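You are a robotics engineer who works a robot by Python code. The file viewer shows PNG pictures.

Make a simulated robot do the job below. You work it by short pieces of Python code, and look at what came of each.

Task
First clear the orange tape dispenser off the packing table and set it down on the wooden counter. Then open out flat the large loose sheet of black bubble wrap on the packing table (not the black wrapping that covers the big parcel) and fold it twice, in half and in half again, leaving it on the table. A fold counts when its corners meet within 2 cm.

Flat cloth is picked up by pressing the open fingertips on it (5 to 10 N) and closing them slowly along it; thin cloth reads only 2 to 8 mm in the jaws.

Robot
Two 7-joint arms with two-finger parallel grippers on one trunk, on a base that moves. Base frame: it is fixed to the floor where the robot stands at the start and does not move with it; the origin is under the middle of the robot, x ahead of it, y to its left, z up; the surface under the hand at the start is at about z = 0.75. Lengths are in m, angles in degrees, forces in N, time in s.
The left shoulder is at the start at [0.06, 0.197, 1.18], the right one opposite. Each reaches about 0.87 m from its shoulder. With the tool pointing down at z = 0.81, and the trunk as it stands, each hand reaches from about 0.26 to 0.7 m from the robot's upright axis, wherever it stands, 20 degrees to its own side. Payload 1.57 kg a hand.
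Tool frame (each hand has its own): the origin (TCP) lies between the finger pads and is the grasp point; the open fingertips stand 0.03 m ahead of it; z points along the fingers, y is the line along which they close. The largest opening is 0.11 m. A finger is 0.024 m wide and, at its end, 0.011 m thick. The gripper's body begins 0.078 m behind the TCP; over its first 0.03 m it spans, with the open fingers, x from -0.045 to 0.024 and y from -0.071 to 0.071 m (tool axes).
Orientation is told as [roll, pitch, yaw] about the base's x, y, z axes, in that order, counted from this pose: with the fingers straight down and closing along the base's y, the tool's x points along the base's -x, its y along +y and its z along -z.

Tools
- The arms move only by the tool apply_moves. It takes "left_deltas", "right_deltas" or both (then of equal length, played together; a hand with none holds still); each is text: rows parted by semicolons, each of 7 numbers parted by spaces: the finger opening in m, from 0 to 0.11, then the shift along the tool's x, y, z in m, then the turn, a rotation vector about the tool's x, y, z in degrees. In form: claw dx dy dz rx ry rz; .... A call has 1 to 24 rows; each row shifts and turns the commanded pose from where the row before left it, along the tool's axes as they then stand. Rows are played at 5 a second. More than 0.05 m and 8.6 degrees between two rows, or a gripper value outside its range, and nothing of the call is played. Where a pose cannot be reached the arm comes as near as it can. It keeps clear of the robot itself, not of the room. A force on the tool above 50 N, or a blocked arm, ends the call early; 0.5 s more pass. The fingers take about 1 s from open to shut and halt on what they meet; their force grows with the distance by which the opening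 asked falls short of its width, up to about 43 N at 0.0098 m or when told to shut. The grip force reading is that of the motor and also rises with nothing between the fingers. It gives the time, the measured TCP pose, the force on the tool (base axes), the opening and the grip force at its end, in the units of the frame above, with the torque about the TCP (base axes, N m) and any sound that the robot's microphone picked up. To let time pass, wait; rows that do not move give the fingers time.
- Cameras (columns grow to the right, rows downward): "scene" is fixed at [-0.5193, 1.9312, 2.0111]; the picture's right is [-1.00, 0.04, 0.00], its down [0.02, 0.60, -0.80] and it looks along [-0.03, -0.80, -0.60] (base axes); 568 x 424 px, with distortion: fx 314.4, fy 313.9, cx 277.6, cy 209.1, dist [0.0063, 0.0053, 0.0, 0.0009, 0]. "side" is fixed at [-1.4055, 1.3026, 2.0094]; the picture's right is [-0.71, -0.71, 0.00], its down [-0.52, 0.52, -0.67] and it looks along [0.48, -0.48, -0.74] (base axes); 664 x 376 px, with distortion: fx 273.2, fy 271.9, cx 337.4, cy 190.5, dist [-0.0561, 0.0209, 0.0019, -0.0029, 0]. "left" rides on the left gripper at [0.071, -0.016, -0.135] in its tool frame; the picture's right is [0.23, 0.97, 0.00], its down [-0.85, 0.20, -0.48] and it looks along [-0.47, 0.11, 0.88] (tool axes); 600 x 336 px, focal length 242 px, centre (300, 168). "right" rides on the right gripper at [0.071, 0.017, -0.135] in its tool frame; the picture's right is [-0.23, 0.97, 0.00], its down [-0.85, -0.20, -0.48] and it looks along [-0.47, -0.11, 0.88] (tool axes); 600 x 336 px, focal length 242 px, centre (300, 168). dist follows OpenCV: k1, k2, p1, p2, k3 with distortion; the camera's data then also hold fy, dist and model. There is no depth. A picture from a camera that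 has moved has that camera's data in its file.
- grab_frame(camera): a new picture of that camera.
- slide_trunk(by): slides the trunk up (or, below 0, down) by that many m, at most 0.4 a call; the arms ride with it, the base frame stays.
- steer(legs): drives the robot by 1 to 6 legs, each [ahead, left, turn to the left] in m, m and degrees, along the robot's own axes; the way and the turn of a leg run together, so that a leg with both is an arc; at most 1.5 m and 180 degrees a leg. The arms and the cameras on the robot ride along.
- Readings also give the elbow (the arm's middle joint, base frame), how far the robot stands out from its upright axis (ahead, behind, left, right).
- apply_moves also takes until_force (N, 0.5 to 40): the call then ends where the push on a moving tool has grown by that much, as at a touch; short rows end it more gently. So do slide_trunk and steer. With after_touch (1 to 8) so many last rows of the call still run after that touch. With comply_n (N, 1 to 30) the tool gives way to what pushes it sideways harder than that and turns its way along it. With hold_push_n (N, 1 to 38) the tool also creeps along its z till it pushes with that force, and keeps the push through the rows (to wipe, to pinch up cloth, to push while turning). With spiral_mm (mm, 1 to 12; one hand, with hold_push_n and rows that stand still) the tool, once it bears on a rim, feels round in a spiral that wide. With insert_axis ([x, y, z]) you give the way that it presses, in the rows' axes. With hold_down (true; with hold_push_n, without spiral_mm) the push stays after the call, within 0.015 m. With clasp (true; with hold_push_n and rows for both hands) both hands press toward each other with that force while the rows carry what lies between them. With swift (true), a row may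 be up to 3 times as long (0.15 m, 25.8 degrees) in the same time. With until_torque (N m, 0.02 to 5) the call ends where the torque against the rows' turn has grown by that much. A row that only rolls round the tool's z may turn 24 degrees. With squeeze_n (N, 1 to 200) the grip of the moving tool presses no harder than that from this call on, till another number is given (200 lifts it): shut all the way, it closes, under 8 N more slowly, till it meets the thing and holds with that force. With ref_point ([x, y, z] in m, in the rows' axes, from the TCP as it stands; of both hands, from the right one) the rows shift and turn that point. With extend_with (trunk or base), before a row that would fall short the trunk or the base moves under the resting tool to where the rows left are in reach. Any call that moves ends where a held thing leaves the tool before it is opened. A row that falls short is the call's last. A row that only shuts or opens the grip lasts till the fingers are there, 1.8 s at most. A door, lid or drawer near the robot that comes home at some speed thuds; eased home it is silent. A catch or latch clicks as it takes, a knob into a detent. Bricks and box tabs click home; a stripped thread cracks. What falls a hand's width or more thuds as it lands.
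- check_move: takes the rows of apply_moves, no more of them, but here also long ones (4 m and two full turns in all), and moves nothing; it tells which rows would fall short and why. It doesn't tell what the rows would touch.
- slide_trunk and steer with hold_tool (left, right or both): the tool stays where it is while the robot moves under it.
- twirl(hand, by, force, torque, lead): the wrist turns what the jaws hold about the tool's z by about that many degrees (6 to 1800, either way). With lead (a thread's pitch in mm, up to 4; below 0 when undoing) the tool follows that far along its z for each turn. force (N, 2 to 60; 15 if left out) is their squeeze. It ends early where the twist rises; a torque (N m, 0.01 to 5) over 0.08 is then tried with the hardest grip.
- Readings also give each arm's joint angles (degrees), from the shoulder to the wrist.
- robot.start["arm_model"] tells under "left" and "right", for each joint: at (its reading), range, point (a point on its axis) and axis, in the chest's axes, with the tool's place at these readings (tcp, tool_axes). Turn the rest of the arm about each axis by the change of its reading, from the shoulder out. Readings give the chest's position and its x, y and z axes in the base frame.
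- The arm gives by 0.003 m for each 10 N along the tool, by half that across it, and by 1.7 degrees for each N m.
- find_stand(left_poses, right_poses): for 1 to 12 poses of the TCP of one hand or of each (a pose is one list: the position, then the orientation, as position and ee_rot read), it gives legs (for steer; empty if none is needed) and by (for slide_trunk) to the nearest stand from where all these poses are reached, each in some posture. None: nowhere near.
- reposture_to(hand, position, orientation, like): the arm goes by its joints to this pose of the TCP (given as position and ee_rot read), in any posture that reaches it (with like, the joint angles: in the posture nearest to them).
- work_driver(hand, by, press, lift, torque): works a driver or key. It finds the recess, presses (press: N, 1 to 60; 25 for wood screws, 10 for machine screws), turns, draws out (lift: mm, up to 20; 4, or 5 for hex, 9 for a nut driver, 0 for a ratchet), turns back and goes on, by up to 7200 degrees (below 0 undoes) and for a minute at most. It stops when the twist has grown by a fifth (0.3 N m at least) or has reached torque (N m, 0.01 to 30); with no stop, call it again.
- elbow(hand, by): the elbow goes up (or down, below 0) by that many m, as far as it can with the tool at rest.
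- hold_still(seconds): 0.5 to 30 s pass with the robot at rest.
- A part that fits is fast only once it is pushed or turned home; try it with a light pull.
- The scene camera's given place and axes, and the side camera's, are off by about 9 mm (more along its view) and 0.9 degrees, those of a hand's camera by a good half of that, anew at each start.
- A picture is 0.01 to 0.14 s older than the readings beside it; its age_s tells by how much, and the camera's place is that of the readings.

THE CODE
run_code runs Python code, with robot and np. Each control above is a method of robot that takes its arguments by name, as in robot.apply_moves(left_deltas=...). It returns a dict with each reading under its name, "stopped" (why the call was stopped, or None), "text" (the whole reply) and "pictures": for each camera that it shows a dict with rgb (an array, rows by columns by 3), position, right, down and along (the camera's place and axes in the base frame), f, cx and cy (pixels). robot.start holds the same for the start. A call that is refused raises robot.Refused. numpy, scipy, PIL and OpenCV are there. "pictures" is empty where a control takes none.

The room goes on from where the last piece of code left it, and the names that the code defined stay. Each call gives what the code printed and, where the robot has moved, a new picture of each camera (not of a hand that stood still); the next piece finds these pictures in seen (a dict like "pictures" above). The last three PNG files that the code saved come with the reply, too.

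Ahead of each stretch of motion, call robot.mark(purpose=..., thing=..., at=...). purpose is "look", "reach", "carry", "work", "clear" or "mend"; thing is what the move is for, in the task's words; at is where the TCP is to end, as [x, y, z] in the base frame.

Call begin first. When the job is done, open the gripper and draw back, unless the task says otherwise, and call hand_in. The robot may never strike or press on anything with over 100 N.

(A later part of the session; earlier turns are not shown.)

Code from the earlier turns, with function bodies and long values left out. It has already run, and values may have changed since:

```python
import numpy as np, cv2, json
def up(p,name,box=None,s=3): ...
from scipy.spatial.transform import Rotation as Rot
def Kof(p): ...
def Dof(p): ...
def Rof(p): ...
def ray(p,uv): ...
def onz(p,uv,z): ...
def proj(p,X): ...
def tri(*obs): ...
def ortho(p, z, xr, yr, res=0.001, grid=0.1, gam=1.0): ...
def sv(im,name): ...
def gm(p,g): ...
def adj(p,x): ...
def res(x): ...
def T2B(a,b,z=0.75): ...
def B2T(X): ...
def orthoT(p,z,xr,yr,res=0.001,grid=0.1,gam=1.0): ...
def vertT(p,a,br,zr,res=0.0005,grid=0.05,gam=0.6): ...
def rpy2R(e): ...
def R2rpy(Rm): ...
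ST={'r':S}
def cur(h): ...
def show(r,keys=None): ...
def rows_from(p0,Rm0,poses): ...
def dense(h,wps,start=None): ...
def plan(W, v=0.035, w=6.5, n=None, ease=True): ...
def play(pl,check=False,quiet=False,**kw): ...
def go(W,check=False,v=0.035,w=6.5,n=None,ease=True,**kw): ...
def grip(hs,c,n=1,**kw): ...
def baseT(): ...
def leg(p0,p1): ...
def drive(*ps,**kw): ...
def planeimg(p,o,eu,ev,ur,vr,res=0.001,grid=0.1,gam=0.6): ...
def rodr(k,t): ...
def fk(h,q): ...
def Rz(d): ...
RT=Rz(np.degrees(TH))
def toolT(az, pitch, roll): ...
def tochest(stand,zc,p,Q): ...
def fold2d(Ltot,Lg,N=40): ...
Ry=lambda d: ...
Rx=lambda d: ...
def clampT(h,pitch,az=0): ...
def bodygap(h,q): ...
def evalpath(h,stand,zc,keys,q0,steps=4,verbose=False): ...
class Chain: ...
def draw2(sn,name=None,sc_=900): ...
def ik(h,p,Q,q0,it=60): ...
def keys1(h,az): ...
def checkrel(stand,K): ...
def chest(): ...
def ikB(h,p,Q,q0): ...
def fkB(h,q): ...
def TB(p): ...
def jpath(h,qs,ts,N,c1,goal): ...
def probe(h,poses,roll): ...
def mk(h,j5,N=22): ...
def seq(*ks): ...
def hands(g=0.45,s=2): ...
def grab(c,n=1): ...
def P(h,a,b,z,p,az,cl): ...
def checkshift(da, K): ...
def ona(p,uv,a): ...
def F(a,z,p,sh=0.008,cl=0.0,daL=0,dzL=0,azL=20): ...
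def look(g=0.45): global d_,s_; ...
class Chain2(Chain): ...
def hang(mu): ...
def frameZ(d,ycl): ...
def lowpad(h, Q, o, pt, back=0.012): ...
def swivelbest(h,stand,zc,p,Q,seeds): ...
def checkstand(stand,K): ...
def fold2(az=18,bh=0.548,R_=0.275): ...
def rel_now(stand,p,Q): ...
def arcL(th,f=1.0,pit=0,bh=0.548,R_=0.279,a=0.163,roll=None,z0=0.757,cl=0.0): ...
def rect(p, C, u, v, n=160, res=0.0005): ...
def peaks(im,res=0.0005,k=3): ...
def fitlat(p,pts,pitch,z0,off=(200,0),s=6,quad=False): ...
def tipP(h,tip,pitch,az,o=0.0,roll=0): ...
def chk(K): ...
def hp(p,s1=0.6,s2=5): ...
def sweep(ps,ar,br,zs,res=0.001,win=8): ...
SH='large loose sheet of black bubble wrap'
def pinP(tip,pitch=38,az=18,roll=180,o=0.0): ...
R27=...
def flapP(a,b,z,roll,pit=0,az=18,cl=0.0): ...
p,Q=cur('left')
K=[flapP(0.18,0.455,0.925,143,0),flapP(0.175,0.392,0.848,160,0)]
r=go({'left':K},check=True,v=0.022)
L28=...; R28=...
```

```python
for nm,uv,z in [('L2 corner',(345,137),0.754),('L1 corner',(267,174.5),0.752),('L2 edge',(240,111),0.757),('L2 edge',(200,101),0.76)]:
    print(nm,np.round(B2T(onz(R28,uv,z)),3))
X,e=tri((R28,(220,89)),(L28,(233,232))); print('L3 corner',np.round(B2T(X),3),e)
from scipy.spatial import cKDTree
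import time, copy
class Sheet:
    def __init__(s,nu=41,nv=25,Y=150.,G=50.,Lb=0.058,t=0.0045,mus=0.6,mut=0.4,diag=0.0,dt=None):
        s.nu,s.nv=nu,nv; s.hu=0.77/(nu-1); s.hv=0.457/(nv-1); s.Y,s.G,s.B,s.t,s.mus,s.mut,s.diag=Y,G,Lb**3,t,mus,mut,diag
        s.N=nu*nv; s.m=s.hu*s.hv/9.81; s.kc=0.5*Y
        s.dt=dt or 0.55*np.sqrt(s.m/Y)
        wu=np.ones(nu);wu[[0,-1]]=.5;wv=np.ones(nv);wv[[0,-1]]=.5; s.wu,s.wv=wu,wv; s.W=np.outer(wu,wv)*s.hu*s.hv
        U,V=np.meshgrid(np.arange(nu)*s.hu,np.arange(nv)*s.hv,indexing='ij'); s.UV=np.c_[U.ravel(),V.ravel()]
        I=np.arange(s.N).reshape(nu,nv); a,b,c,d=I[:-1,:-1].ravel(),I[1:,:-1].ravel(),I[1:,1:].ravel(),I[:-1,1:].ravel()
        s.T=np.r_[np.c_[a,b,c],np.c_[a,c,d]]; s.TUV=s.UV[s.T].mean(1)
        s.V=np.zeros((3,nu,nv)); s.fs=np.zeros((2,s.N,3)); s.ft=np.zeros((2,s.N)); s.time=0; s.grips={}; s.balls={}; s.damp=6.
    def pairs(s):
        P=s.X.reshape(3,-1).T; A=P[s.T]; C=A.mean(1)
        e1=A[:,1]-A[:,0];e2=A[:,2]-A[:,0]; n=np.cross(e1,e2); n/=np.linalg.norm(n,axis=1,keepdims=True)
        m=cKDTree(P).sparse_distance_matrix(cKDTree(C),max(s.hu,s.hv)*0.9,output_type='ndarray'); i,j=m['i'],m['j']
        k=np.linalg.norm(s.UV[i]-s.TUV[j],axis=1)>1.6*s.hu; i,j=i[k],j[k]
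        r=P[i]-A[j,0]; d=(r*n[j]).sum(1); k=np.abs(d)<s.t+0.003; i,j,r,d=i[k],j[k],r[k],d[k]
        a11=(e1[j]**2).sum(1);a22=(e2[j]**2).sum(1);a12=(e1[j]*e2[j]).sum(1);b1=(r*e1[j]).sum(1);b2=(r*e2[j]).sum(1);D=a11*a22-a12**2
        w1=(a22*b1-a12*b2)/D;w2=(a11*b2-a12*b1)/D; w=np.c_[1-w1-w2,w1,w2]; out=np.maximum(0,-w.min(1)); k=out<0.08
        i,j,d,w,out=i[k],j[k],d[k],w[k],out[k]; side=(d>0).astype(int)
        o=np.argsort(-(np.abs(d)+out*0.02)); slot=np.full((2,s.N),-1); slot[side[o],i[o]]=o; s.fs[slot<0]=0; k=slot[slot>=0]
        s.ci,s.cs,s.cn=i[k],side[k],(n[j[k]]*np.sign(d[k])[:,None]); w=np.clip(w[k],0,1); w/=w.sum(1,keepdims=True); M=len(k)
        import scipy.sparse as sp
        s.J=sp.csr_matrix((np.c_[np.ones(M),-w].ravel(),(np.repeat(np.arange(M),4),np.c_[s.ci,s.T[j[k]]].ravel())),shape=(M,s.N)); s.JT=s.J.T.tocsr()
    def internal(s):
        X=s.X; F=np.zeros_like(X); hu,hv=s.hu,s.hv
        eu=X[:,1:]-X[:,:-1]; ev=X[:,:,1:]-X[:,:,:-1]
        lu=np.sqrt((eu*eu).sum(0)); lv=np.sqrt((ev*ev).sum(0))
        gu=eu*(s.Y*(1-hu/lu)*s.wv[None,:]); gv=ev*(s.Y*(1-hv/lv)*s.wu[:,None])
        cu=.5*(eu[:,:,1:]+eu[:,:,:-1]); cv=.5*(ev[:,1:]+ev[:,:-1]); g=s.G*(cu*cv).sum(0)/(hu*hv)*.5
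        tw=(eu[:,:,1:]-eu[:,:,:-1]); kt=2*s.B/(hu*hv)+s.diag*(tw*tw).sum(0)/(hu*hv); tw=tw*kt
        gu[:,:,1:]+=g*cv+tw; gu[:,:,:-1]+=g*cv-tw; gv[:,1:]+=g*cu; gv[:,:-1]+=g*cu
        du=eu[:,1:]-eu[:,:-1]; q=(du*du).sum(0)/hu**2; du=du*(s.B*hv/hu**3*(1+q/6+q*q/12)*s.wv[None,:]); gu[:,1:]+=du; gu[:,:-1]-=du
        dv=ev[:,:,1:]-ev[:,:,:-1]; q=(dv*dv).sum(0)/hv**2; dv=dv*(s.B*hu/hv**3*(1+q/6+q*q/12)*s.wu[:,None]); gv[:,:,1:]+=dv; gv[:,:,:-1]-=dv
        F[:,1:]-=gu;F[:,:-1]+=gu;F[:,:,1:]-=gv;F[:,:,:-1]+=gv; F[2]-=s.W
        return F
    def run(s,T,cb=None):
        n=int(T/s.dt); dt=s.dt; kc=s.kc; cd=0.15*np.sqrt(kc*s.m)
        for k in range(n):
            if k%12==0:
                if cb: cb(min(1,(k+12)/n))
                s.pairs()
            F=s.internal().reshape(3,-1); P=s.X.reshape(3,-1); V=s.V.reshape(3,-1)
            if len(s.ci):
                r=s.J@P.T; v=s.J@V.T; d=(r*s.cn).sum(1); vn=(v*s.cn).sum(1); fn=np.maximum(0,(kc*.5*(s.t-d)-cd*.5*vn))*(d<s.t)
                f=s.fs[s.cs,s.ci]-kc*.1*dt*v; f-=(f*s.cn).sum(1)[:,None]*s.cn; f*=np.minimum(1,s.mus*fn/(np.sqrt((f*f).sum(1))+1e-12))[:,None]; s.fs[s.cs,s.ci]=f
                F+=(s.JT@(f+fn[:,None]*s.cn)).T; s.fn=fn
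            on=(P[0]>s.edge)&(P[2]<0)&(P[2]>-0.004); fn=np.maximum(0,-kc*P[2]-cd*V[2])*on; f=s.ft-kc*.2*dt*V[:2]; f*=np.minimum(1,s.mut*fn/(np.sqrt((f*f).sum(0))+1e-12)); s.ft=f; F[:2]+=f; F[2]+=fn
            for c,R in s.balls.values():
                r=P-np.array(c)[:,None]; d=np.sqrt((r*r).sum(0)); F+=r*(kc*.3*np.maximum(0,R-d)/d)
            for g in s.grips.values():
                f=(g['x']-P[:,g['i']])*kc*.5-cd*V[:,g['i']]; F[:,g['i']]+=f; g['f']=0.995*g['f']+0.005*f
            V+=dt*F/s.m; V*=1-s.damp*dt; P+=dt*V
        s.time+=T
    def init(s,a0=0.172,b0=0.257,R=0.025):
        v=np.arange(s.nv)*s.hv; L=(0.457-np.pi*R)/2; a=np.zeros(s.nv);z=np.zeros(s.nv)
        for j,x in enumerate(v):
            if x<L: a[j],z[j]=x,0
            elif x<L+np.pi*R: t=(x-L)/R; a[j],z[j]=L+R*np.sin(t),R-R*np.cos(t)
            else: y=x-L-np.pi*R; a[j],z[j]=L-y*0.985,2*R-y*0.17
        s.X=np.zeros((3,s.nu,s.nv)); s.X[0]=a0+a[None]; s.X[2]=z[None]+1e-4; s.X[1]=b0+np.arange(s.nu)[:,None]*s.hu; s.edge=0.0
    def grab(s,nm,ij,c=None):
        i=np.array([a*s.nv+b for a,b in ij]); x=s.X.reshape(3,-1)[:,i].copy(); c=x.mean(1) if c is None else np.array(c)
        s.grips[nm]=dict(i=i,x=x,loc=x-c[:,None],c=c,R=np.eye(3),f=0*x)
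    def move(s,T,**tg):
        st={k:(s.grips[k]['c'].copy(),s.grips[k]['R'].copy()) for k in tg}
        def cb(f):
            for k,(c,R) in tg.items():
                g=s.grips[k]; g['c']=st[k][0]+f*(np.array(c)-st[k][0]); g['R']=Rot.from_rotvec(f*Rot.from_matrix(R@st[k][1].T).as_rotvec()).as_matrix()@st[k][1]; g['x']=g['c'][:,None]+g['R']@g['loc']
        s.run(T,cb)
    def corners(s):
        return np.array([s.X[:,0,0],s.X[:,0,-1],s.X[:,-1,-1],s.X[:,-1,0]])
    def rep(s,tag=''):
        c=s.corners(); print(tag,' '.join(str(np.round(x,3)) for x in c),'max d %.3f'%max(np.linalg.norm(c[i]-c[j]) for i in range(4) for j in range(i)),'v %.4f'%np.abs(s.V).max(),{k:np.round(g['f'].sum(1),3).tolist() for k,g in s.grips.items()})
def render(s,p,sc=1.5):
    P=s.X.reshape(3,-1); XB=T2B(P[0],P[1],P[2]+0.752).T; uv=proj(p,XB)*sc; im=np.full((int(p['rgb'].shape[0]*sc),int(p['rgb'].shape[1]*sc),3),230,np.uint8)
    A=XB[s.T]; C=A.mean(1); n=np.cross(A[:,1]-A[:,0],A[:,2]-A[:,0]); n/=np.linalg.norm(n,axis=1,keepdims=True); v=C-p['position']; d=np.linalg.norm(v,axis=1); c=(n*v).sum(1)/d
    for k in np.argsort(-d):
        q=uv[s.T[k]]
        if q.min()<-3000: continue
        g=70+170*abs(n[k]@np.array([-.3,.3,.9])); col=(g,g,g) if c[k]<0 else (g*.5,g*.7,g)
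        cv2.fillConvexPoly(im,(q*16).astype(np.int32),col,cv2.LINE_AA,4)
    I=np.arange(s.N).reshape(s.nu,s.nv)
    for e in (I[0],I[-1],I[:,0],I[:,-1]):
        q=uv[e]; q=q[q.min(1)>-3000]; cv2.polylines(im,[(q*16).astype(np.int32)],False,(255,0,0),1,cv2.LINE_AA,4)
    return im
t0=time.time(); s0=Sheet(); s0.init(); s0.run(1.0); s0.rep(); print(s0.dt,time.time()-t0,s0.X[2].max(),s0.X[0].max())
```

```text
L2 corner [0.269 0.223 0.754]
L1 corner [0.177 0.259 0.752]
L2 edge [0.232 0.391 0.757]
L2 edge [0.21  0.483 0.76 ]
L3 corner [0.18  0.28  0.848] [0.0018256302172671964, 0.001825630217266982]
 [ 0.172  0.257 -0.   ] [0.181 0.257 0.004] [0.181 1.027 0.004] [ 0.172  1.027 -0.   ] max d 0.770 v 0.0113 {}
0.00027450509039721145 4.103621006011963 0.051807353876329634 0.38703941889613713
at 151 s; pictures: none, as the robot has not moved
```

```python
def RxT(d): return Rot.from_euler('x',d,degrees=True).as_matrix()
def replay(s,rep=True,pb=0.642):
    nu,nv=s.nu,s.nv; i0=int((0.77-0.107)/s.hu)
    s.init(); s.damp=8; s.run(0.7)
    # level the clamp patch
    s.grab('L',[(i,j) for i in (i0,i0+1) for j in (0,1,nv-2,nv-1)]); g=s.grips['L']
    g['loc'][0]=np.tile([-.5,.5,.5,-.5],2)*s.hv; g['loc'][2]=np.tile([-.5,-.5,.5,.5],2)*s.t
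    off=np.array([g['c'][0]-0.172,g['c'][1]-(0.257+0.663),0])
    def tp(a,b,z,ro): return (np.array([a,b,z-0.752])+RxT(ro)@off,RxT(ro))
    s.tp=tp
    def cb(f): s.balls={'p':((0.35,pb,0.075-0.052*f),0.016)}
    s.run(0.3,cb)
    for th in (15,35,60):
        t=np.radians(th); s.move(0.3,L=tp(0.172,0.642+0.275*np.cos(t),0.757+0.275*np.sin(t),th*1.1))
    def cb(f): s.balls={'p':((0.35-0.05*f,pb-0.12*f,0.023+0.08*f),0.016)}
    s.run(0.25,cb); s.balls={}
    t=np.radians(85); s.move(0.3,L=tp(0.172,0.642+0.265*np.cos(t),0.757+0.265*np.sin(t),95))
    s.move(0.35,L=tp(0.183,0.534,0.987,123)); s.run(0.7)
    if rep: s.rep('112')
    s.i27=render(s,R27,1.2)
    s.move(0.4,L=tp(0.18,0.455,0.925,143)); s.move(0.4,L=tp(0.176,0.393,0.85,160)); s.run(0.8)
    if rep: s.rep('160')
    s.i28=render(s,R28,1.2)
t0=time.time(); s1=Sheet(); replay(s1); print(time.time()-t0)
rs=lambda p:cv2.resize(gm(p,0.45),(720,403))
sv(np.vstack([np.hstack([rs(R27),s1.i27]),np.hstack([rs(R28),s1.i28])]),'a.png')
```

```text
112 [ 0.226  0.215 -0.   ] [0.348 0.222 0.005] [0.208 0.477 0.325] [0.201 0.498 0.336] max d 0.456 v 0.0879 {'L': [0.003, -0.035, 0.119]}
160 [ 0.237  0.191 -0.   ] [0.414 0.211 0.011] [0.18  0.289 0.077] [0.195 0.29  0.081] max d 0.255 v 0.0241 {'L': [0.023, 0.002, 0.063]}
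23.960278749465942
at 151 s; pictures: a.png
```

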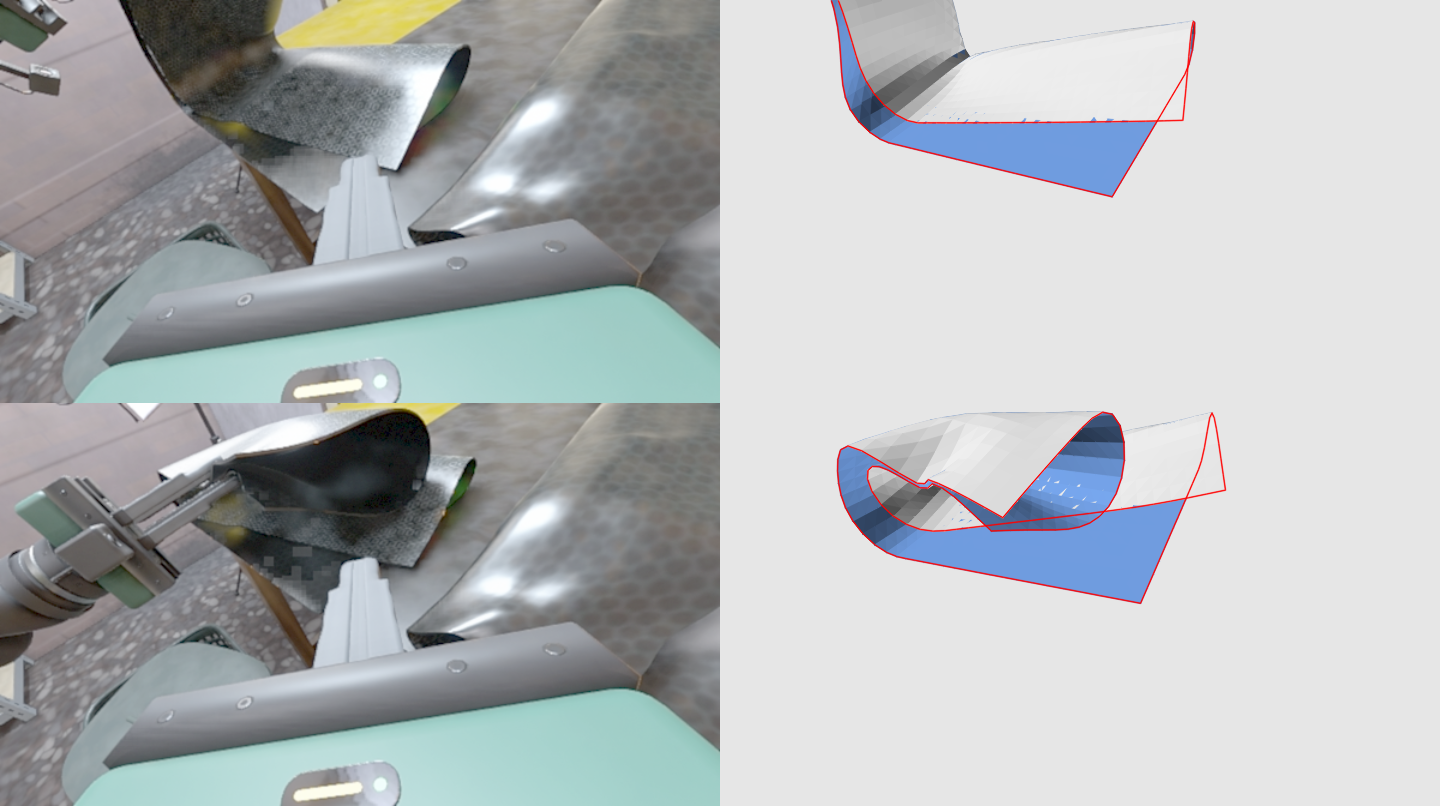

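```python
def align(s,T=1.0):
    nu,nv=s.nu,s.nv; s.grips={}
    for k,(nm,ij) in enumerate((('1',(0,0)),('2',(0,nv-1)),('3',(nu-1,nv-1)),('4',(nu-1,0)))): s.grab(nm,[ij])
    s.move(T,**{str(k+1):((0.177,0.259,k*s.t+0.0002+(0.02 if k>1 else 0)),np.eye(3)) for k in range(4)})
    s.move(0.3,**{str(k+1):((0.177,0.259,k*s.t+0.0002),np.eye(3)) for k in range(4)}); s.run(0.7); s.rep('held')
t0=time.time(); s2=copy.deepcopy(s1); align(s2); i1=render(s2,R28,1.2); s2h=copy.deepcopy(s2)
s2.grips={}; s2.run(1.0); s2.rep('rel'); s2.run(1.0); s2.rep('rel'); i2=render(s2,R28,1.2)
sv(np.hstack([i1,i2]),'a.png'); print(time.time()-t0)
```

```text
held [0.175 0.257 0.   ] [0.182 0.257 0.005] [0.176 0.263 0.013] [0.176 0.259 0.016] max d 0.016 v 0.0433 {'1': [0.063, 0.077, -0.002], '2': [-0.186, 0.074, -0.001], '3': [0.025, -0.136, -0.142], '4': [0.056, -0.012, -0.073]}
rel [ 0.111  0.194 -0.   ] [ 0.274  0.157 -0.   ] [0.175 0.303 0.026] [0.017 0.373 0.   ] max d 0.336 v 0.6718 {}
rel [ 0.111  0.194 -0.   ] [ 0.274  0.157 -0.   ] [0.175 0.303 0.027] [ 0.01   0.383 -0.   ] max d 0.348 v 0.0396 {}
21.206620693206787
at 151 s; pictures: a.png
```

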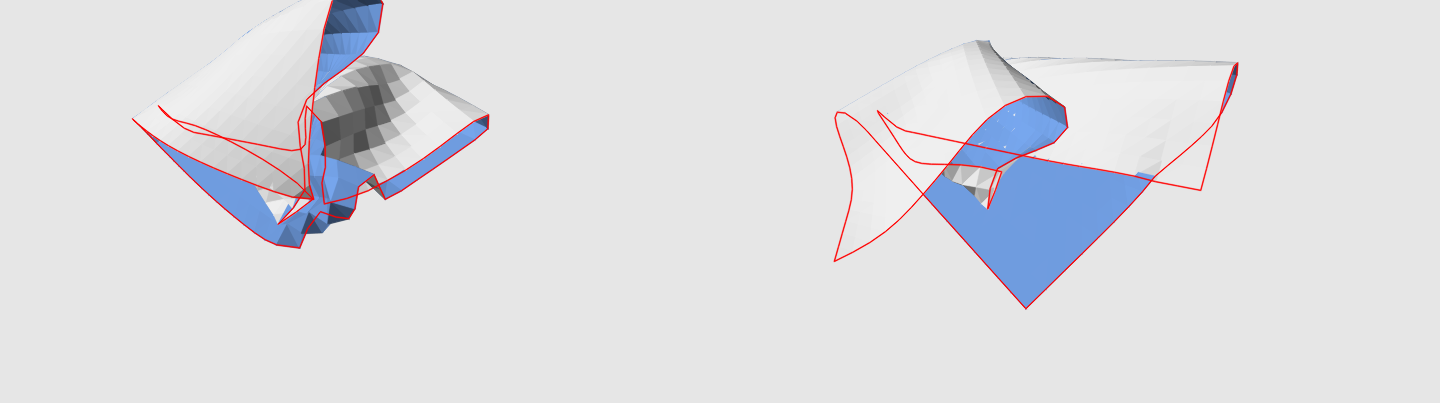

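```python
def foldheld(s,hold=True,d=0.0,pa=0.355):
    nu,nv=s.nu,s.nv; i0=int((0.77-0.107)/s.hu)
    s.init(a0=0.177,b0=0.259); s.damp=8; s.run(0.7)
    s.grab('L',[(i,j) for i in (i0,i0+1) for j in (0,1,nv-2,nv-1)]); g=s.grips['L']
    g['loc'][0]=np.tile([-.5,.5,.5,-.5],2)*s.hv; g['loc'][2]=np.tile([-.5,-.5,.5,.5],2)*s.t
    off=np.array([s.hv/2+0.004,g['c'][1]-(0.259+0.663),0])
    s.tp=lambda a,b,z,ro,off=off:(np.array([a,b,z-0.752])+RxT(ro)@off,RxT(ro)); tp=s.tp
    s.grab('1',[(i,j) for i in (1,2) for j in (0,1)])
    s.grab('2',[(i,j) for i in (1,2) for j in (nv-1,nv-2)]); s.move(0.1,**{'2':(s.grips['1']['c']+[0,0,0.007],np.eye(3))})
    def cb(f): s.balls={'p':((pa+0.02*f,0.644,0.075-0.05*f),0.018)}
    s.run(0.3,cb)
    for th in (15,35,60):
        t=np.radians(th); s.move(0.3,L=tp(0.172,0.642+0.275*np.cos(t),0.757+0.275*np.sin(t),th*1.1))
    def cb(f): s.balls={'p':((pa+0.02-0.02*f,0.644-0.1*f,0.025+0.08*f),0.018)}
    s.run(0.25,cb); s.balls={}
    if not hold: del s.grips['2']
    t=np.radians(85); s.move(0.3,L=tp(0.172,0.642+0.265*np.cos(t),0.757+0.265*np.sin(t),95))
    s.move(0.35,L=tp(0.183,0.534,0.987,123)); s.run(0.7); s.rep('112'); s.i27=render(s,R27,1.0)
    s.move(0.4,L=tp(0.18,0.455,0.925,143)); s.move(0.4,L=tp(0.176,0.393,0.85,160)); s.run(0.8); s.rep('160'); s.i28=render(s,R28,1.0)
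t0=time.time(); s3=Sheet(); foldheld(s3); s3h=copy.deepcopy(s3)
s3.move(0.4,L=s3.tp(0.172,0.366,0.775,180)); s3.run(0.6); s3.rep('down'); i1=render(s3,R28,1.0)
del s3.grips['L']; s3.run(0.8); s3.rep('L rel'); i2=render(s3,R28,1.0)
s3.grips={}; s3.run(1.0); s3.rep('all rel'); i3=render(s3,R28,1.0)
sv(np.vstack([np.hstack([s3.i27,s3.i28,gm(R28,0.45)]),np.hstack([i1,i2,i3])]),'a.png'); print(time.time()-t0)
```

```text
112 [ 0.178  0.259 -0.   ] [0.178 0.259 0.008] [0.186 0.45  0.3  ] [0.198 0.473 0.323] max d 0.389 v 0.2672 {'L': [-0.008, -0.014, 0.11], '1': [0.025, 0.018, -0.001], '2': [-0.018, 0.001, -0.001]}
160 [ 0.178  0.259 -0.   ] [0.178 0.259 0.008] [0.177 0.287 0.094] [0.179 0.288 0.101] max d 0.106 v 0.0173 {'L': [-0.005, -0.036, 0.077], '1': [0.03, 0.015, -0.001], '2': [-0.008, 0.036, -0.001]}
down [ 0.178  0.259 -0.   ] [0.178 0.258 0.006] [0.178 0.259 0.01 ] [0.184 0.26  0.015] max d 0.016 v 0.1238 {'L': [0.012, -0.043, 0.016], '1': [0.03, 0.013, -0.001], '2': [-0.019, 0.048, 0.007]}
L rel [ 0.178  0.259 -0.   ] [0.178 0.258 0.007] [0.179 0.258 0.012] [0.128 0.3   0.   ] max d 0.068 v 0.0149 {'1': [0.031, 0.006, -0.001], '2': [-0.021, 0.025, 0.012]}
all rel [ 0.178  0.258 -0.   ] [0.18  0.257 0.004] [0.18  0.258 0.009] [ 0.125  0.302 -0.   ] max d 0.072 v 0.0012 {}
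57.56319761276245
at 151 s; pictures: a.png
```

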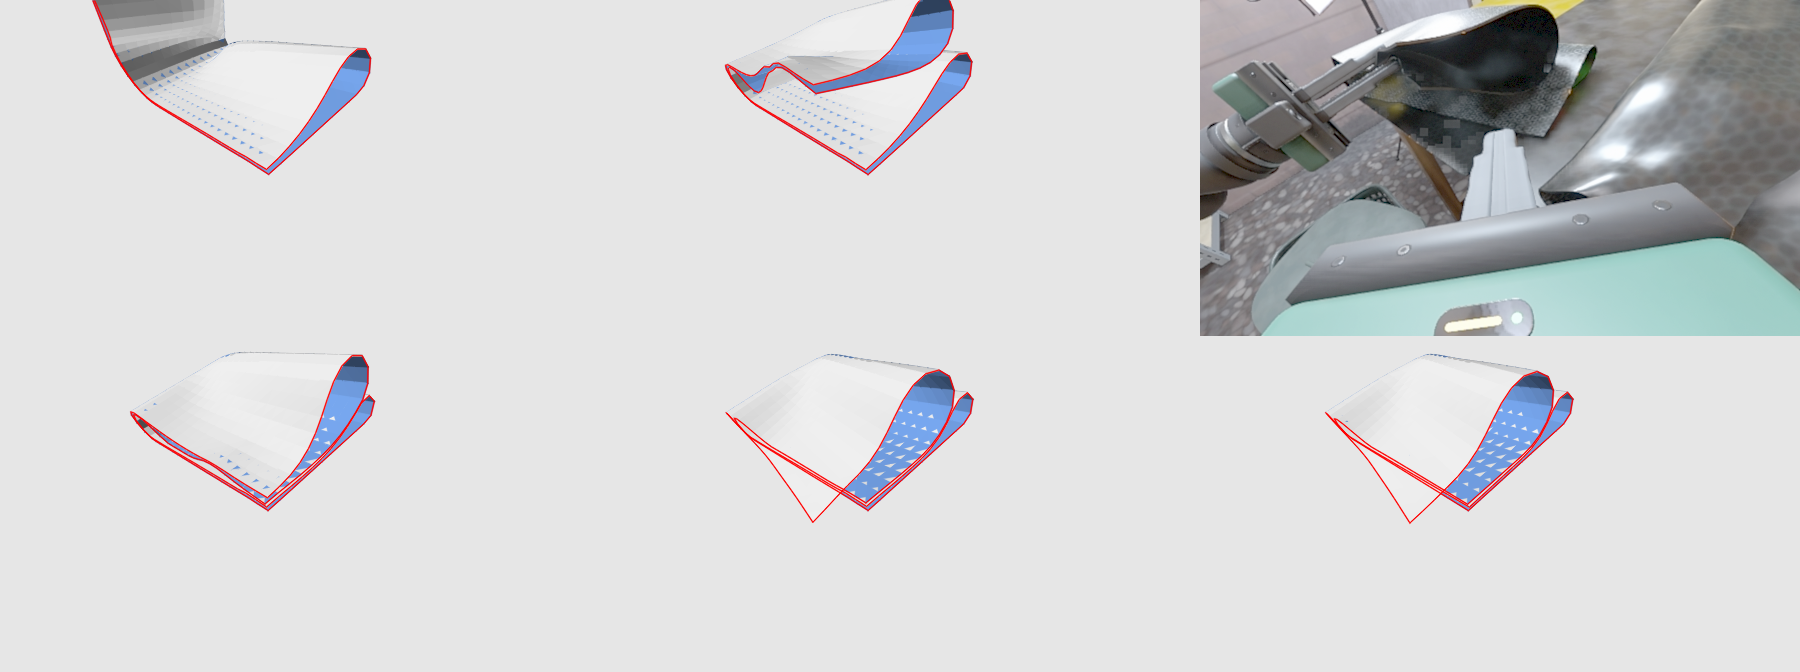

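```python
def overlay(s,p,box=(100,0,420,200),sc=2):
    im=cv2.resize(gm(p,0.45),None,fx=sc,fy=sc,interpolation=cv2.INTER_CUBIC); P=s.X.reshape(3,-1); uv=proj(p,T2B(P[0],P[1],P[2]+0.752).T)*sc
    I=np.arange(s.N).reshape(s.nu,s.nv)
    for e,c in ((I[0],(255,0,0)),(I[-1],(0,255,0)),(I[:,0],(0,100,255)),(I[:,-1],(255,0,255))):
        q=uv[e]; q=q[q.min(1)>-3000]; cv2.polylines(im,[(q*16).astype(np.int32)],False,c,1,cv2.LINE_AA,4)
    return im[box[1]*sc:box[3]*sc,box[0]*sc:box[2]*sc]
t0=time.time(); MS={}; ims=[]
for nm,kw in dict(A=dict(nu=31,nv=19,Y=60,G=20,mus=0.6),B=dict(nu=31,nv=19,Y=60,G=20,mus=1.0),C=dict(nu=31,nv=19,Y=60,G=20,mus=1.0,Lb=0.068),D=dict(nu=31,nv=19,Y=200,G=100,mus=1.0,diag=30),E=dict(nu=31,nv=19,Y=20,G=4,mus=1.0),F=dict(nu=31,nv=19,Y=60,G=20,mus=0.6,Lb=0.068)).items():
    s=Sheet(**kw); print(nm,kw); foldheld(s,hold=False); MS[nm]=s; ims.append(overlay(s,R28))
sv(np.vstack([np.hstack(ims[:3]),np.hstack(ims[3:])]),'a.png'); print(time.time()-t0)
```

```text
A {'nu': 31, 'nv': 19, 'Y': 60, 'G': 20, 'mus': 0.6}
112 [ 0.177  0.258 -0.   ] [0.249 0.249 0.004] [0.18  0.456 0.306] [0.194 0.479 0.325] max d 0.399 v 0.1490 {'L': [-0.033, -0.036, 0.11], '1': [0.003, 0.061, -0.001]}
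160 [ 0.177  0.258 -0.   ] [0.262 0.243 0.005] [0.159 0.293 0.092] [0.161 0.293 0.097] max d 0.146 v 0.0477 {'L': [-0.011, -0.019, 0.099], '1': [0.015, 0.035, -0.001]}
B {'nu': 31, 'nv': 19, 'Y': 60, 'G': 20, 'mus': 1.0}
112 [ 0.177  0.258 -0.   ] [0.236 0.253 0.004] [0.183 0.474 0.322] [0.179 0.503 0.332] max d 0.417 v 0.2985 {'L': [-0.024, -0.051, 0.107], '1': [0.003, 0.058, -0.001]}
160 [ 0.177  0.258 -0.   ] [0.247 0.248 0.004] [0.158 0.293 0.09 ] [0.161 0.293 0.093] max d 0.132 v 0.0196 {'L': [-0.018, -0.025, 0.1], '1': [0.016, 0.04, -0.001]}
C {'nu': 31, 'nv': 19, 'Y': 60, 'G': 20, 'mus': 1.0, 'Lb': 0.068}
112 [ 0.177  0.258 -0.   ] [0.269 0.245 0.006] [0.181 0.46  0.31 ] [0.191 0.479 0.326] max d 0.404 v 0.0533 {'L': [-0.031, -0.027, 0.107], '1': [0.006, 0.06, -0.001]}
160 [ 0.177  0.258 -0.   ] [0.275 0.241 0.007] [0.162 0.291 0.085] [0.173 0.288 0.097] max d 0.146 v 0.4803 {'L': [-0.021, -0.014, 0.086], '1': [0.017, 0.038, -0.001]}
D {'nu': 31, 'nv': 19, 'Y': 200, 'G': 100, 'mus': 1.0, 'diag': 30}
112 [ 0.179  0.258 -0.   ] [0.28  0.246 0.005] [0.181 0.465 0.315] [0.194 0.481 0.328] max d 0.409 v 0.0657 {'L': [-0.026, -0.028, 0.111], '1': [0.014, 0.034, -0.001]}
160 [ 0.179  0.258 -0.   ] [0.291 0.243 0.006] [0.166 0.289 0.1  ] [0.182 0.287 0.105] max d 0.163 v 0.0532 {'L': [-0.047, -0.041, 0.111], '1': [0.041, 0.051, -0.001]}
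E {'nu': 31, 'nv': 19, 'Y': 20, 'G': 4, 'mus': 1.0}
112 [ 0.177  0.258 -0.   ] [0.189 0.254 0.004] [0.145 0.544 0.317] [0.12  0.566 0.277] max d 0.429 v 0.0674 {'L': [-0.015, -0.04, 0.101], '1': [-0.006, 0.026, -0.0]}
160 [ 0.177  0.258 -0.   ] [0.185 0.252 0.004] [0.168 0.289 0.083] [0.169 0.291 0.079] max d 0.089 v 0.1547 {'L': [-0.002, -0.002, 0.061], '1': [-0.003, 0.023, -0.0]}
F {'nu': 31, 'nv': 19, 'Y': 60, 'G': 20, 'mus': 0.6, 'Lb': 0.068}
112 [ 0.177  0.258 -0.   ] [0.299 0.236 0.012] [0.181 0.458 0.308] [0.191 0.478 0.325] max d 0.410 v 0.1229 {'L': [-0.028, -0.025, 0.105], '1': [0.009, 0.055, -0.001]}
160 [ 0.177  0.258 -0.   ] [0.302 0.233 0.012] [0.16  0.292 0.084] [0.169 0.288 0.093] max d 0.170 v 0.2388 {'L': [-0.01, -0.006, 0.082], '1': [0.014, 0.04, -0.001]}
65.20219707489014
at 151 s; pictures: a.png
```

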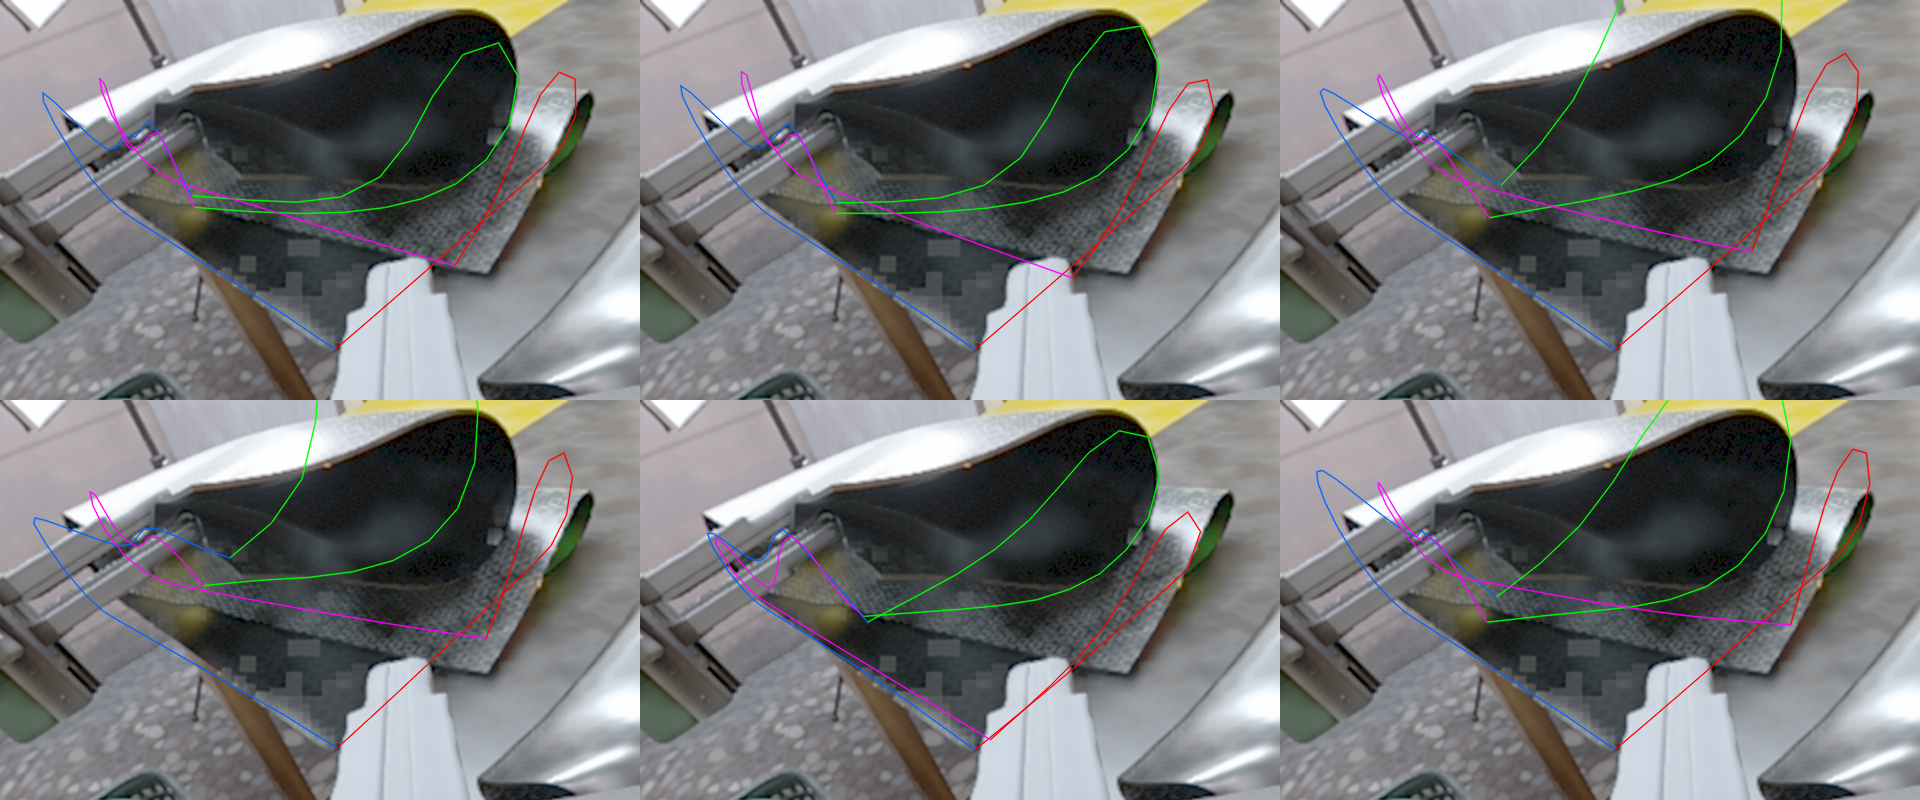

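```python
def fold2(s,hold=True,upto=2,rep=True):
    nu,nv=s.nu,s.nv; i0=int((0.77-0.107)/s.hu); mu_,mv=nu//2,nv//2
    s.init(a0=0.177,b0=0.259); s.damp=8; s.run(0.6)
    s.grab('L',[(i,j) for i in (i0,i0+1) for j in (0,1,nv-2,nv-1)]); g=s.grips['L']
    g['loc'][0]=np.tile([-.5,.5,.5,-.5],2)*s.hv; g['loc'][2]=np.tile([-.5,-.5,.5,.5],2)*s.t
    off=np.array([s.hv/2+0.004,g['c'][1]-(0.259+0.663),0])
    s.tp=lambda a,b,z,ro,off=off:(np.array([a,b,z-0.752])+RxT(ro)@off,RxT(ro)); tp=s.tp
    s.grab('1',[(i,j) for i in (1,2) for j in (0,1)]); s.grab('2',[(i,j) for i in (1,2) for j in (nv-1,nv-2)])
    s.grab('m1',[(mu_,0),(mu_,1)]); s.grab('m2',[(mu_,nv-1),(mu_,nv-2)]); s.grab('v',[(mu_,mv)])
    s.move(0.3,**{'2':(s.grips['1']['c']+[0,0,0.007],np.eye(3)),'m2':(s.grips['m1']['c']+[0,0,0.007],np.eye(3)),'v':((0.177+0.225,0.644,0.004),np.eye(3))})
    for th in (15,35,60):
        t=np.radians(th); s.move(0.25,L=tp(0.172,0.642+0.275*np.cos(t),0.757+0.275*np.sin(t),th*1.1))
        if th==15: del s.grips['m1'],s.grips['m2']
    del s.grips['v']
    if not hold: del s.grips['2']
    t=np.radians(85); s.move(0.3,L=tp(0.172,0.642+0.265*np.cos(t),0.757+0.265*np.sin(t),95))
    s.move(0.35,L=tp(0.183,0.534,0.987,123)); s.run(0.7)
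    if rep: s.rep('112')
    s.o27=overlay(s,R27)
    s.move(0.4,L=tp(0.18,0.455,0.925,143)); s.move(0.4,L=tp(0.176,0.393,0.85,160)); s.run(0.8)
    if rep: s.rep('160')
    s.o28=overlay(s,R28)
t0=time.time(); MS={}; ims=[]
PS=dict(A=dict(nu=31,nv=19,Y=60,G=20,mus=0.4),B=dict(nu=31,nv=19,Y=60,G=20,mus=0.8,Lb=0.065),C=dict(nu=31,nv=19,Y=300,G=150,mus=0.8,diag=100),D=dict(nu=21,nv=13,Y=300,G=150,mus=0.8,diag=100,t=0.006),E=dict(nu=21,nv=13,Y=100,G=30,mus=0.5,t=0.006),F=dict(nu=31,nv=19,Y=100,G=30,mus=0.8,t=0.007))
for nm,kw in PS.items():
    s=Sheet(**kw); print(nm,kw); fold2(s,hold=False); MS[nm]=s; ims.append(s.o28)
sv(np.vstack([np.hstack(ims[:3]),np.hstack(ims[3:])]),'a.png'); ims=[s.o27 for s in MS.values()]; sv(np.vstack([np.hstack(ims[:3]),np.hstack(ims[3:])]),'b.png'); print(time.time()-t0)
```

```text
A {'nu': 31, 'nv': 19, 'Y': 60, 'G': 20, 'mus': 0.4}
112 [ 0.177  0.258 -0.   ] [0.274 0.24  0.004] [0.179 0.455 0.304] [0.193 0.478 0.325] max d 0.407 v 0.1570 {'L': [-0.034, -0.036, 0.11], '1': [0.003, 0.059, -0.001]}
160 [ 0.177  0.258 -0.   ] [0.292 0.234 0.006] [0.159 0.293 0.094] [0.158 0.294 0.102] max d 0.175 v 0.1890 {'L': [-0.008, -0.008, 0.092], '1': [0.015, 0.031, -0.001]}
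B {'nu': 31, 'nv': 19, 'Y': 60, 'G': 20, 'mus': 0.8, 'Lb': 0.065}
112 [ 0.177  0.258 -0.   ] [0.269 0.243 0.005] [0.179 0.455 0.304] [0.192 0.477 0.324] max d 0.403 v 0.0748 {'L': [-0.031, -0.024, 0.11], '1': [0.004, 0.063, -0.001]}
160 [ 0.177  0.258 -0.   ] [0.276 0.24  0.006] [0.159 0.292 0.083] [0.171 0.288 0.092] max d 0.150 v 1.0659 {'L': [-0.016, -0.01, 0.087], '1': [0.016, 0.036, -0.001]}
C {'nu': 31, 'nv': 19, 'Y': 300, 'G': 150, 'mus': 0.8, 'diag': 100}
112 [ 0.179  0.259 -0.   ] [0.217 0.244 0.004] [0.189 0.456 0.309] [0.193 0.482 0.329] max d 0.403 v 0.3732 {'L': [0.007, -0.022, 0.112], '1': [0.016, 0.004, -0.0]}
160 [ 0.179  0.259 -0.   ] [0.228 0.236 0.004] [0.178 0.287 0.105] [0.177 0.288 0.112] max d 0.130 v 0.0168 {'L': [0.018, -0.007, 0.076], '1': [0.018, 0.012, -0.001]}
D {'nu': 21, 'nv': 13, 'Y': 300, 'G': 150, 'mus': 0.8, 'diag': 100, 't': 0.006}
112 [ 0.194  0.258 -0.   ] [0.22  0.247 0.005] [0.189 0.46  0.312] [0.189 0.479 0.327] max d 0.397 v 0.0279 {'L': [0.005, -0.034, 0.118], '1': [0.041, -0.0, -0.001]}
160 [ 0.193  0.258 -0.   ] [0.187 0.262 0.005] [0.181 0.29  0.128] [0.178 0.294 0.138] max d 0.143 v 0.0597 {'L': [-0.06, -0.01, 0.099], '1': [0.066, -0.01, -0.001]}
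E {'nu': 21, 'nv': 13, 'Y': 100, 'G': 30, 'mus': 0.5, 't': 0.006}
112 [ 0.183  0.258 -0.   ] [0.205 0.249 0.005] [0.191 0.467 0.319] [0.191 0.48  0.328] max d 0.397 v 0.0529 {'L': [0.001, -0.017, 0.11], '1': [0.004, 0.025, -0.001]}
160 [ 0.183  0.258 -0.   ] [0.207 0.245 0.005] [0.183 0.289 0.124] [0.179 0.292 0.131] max d 0.137 v 0.0164 {'L': [0.004, -0.015, 0.079], '1': [0.011, 0.002, -0.001]}
F {'nu': 31, 'nv': 19, 'Y': 100, 'G': 30, 'mus': 0.8, 't': 0.007}
112 [ 0.177  0.258 -0.   ] [0.267 0.244 0.007] [0.179 0.457 0.308] [0.192 0.482 0.328] max d 0.407 v 0.1860 {'L': [-0.03, -0.029, 0.109], '1': [0.012, 0.06, -0.001]}
160 [ 0.178  0.258 -0.   ] [0.35  0.226 0.011] [0.159 0.292 0.088] [0.167 0.291 0.094] max d 0.216 v 0.7180 {'L': [-0.004, 0.002, 0.089], '1': [0.01, 0.01, -0.001]}
80.55189895629883
at 151 s; pictures: a.png, b.png
```

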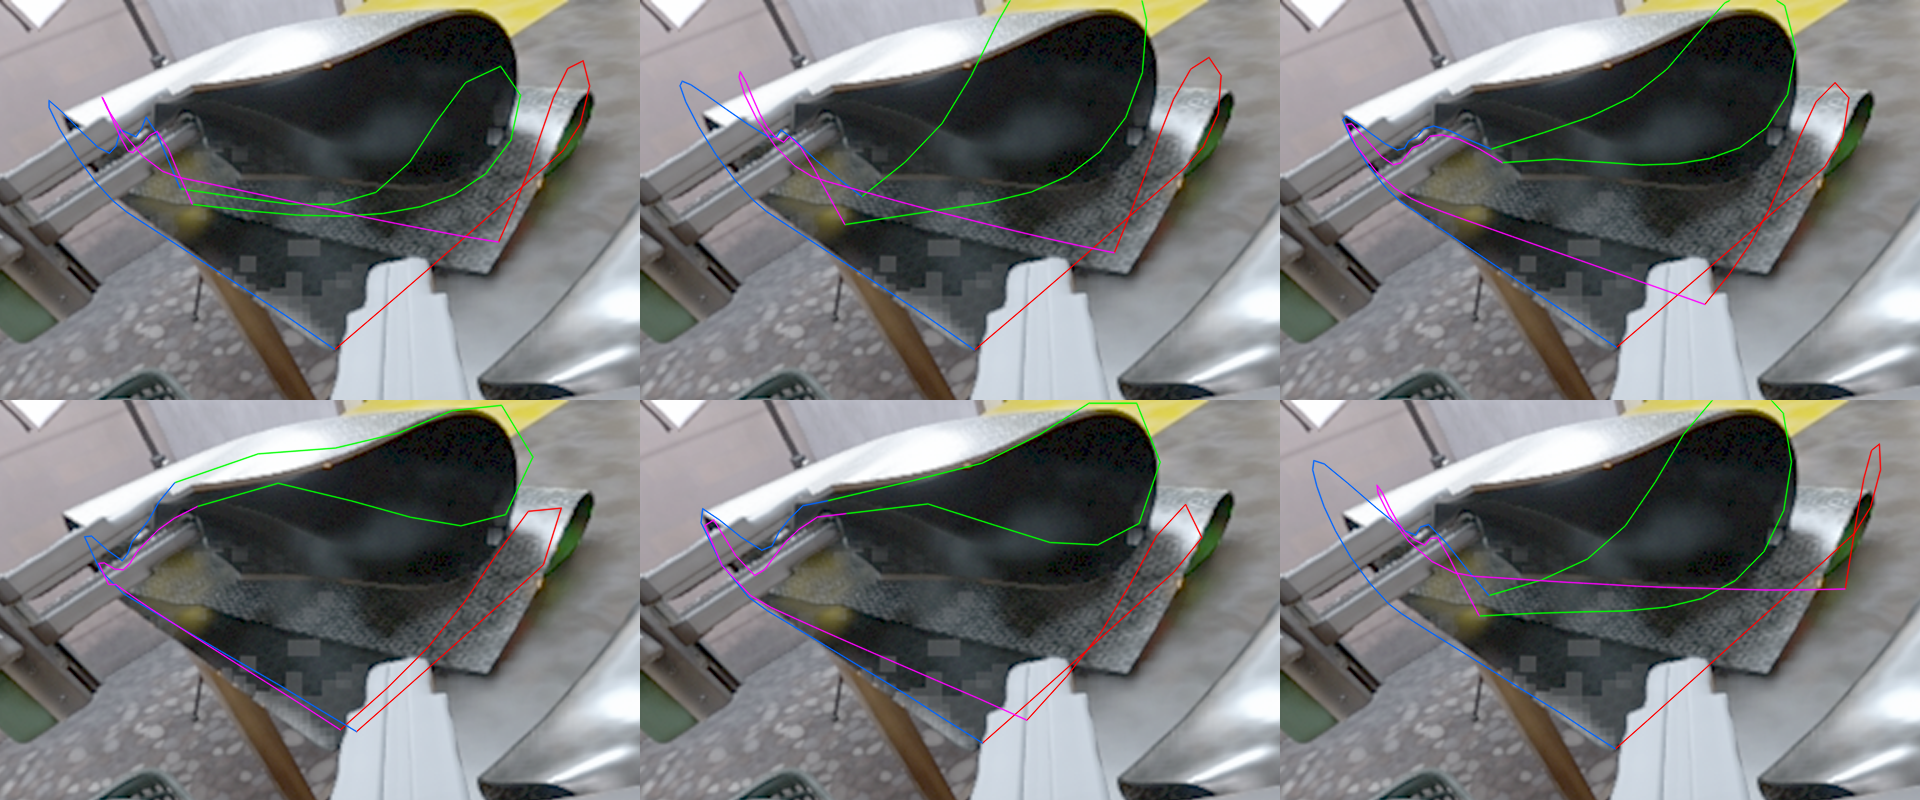

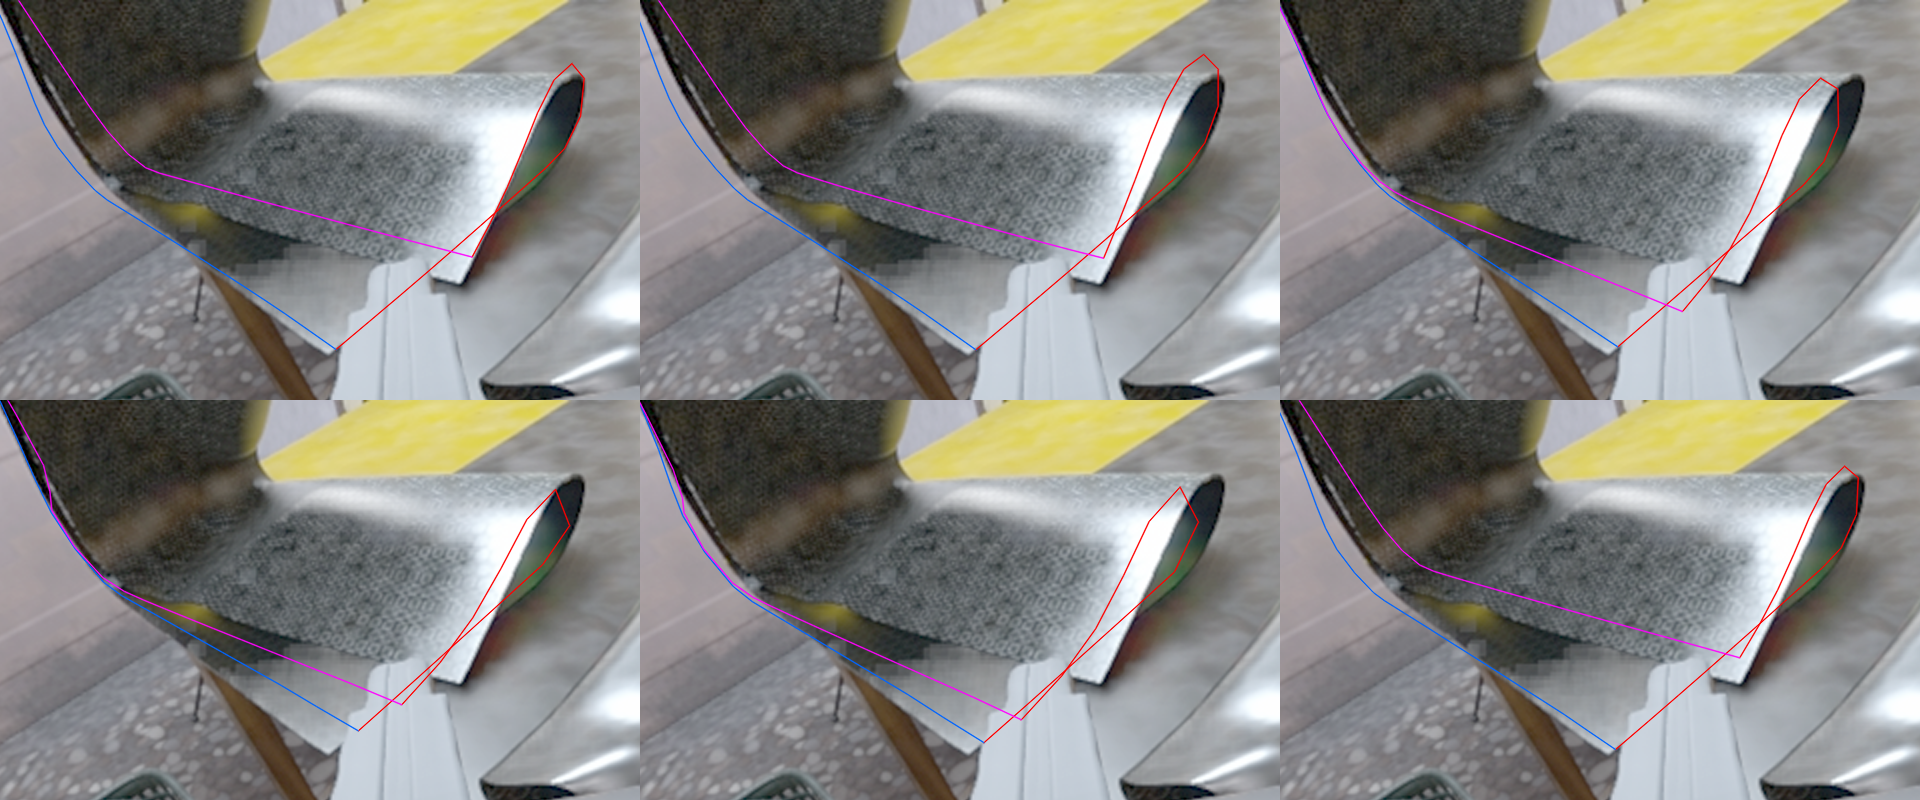

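```python
a=cv2.resize(gm(R27,0.35)[0:140,90:260],None,fx=6,fy=6,interpolation=cv2.INTER_CUBIC); sv(a,'a.png')
R28=grab('right',16); a=cv2.resize(gm(R28,0.35)[0:150,110:410],None,fx=5,fy=5,interpolation=cv2.INTER_CUBIC); sv(a,'b.png')
Ss=grab('scene',24); Dd=grab('side',24)
sv(np.hstack([cv2.resize(gm(Ss,0.5)[165:230,75:150],None,fx=12,fy=12,interpolation=cv2.INTER_LANCZOS4),cv2.resize(gm(Dd,0.5)[65:130,225:300],None,fx=12,fy=12,interpolation=cv2.INTER_LANCZOS4)]),'c.png')
```

```text
at 151 s; pictures: a.png, b.png, c.png
```

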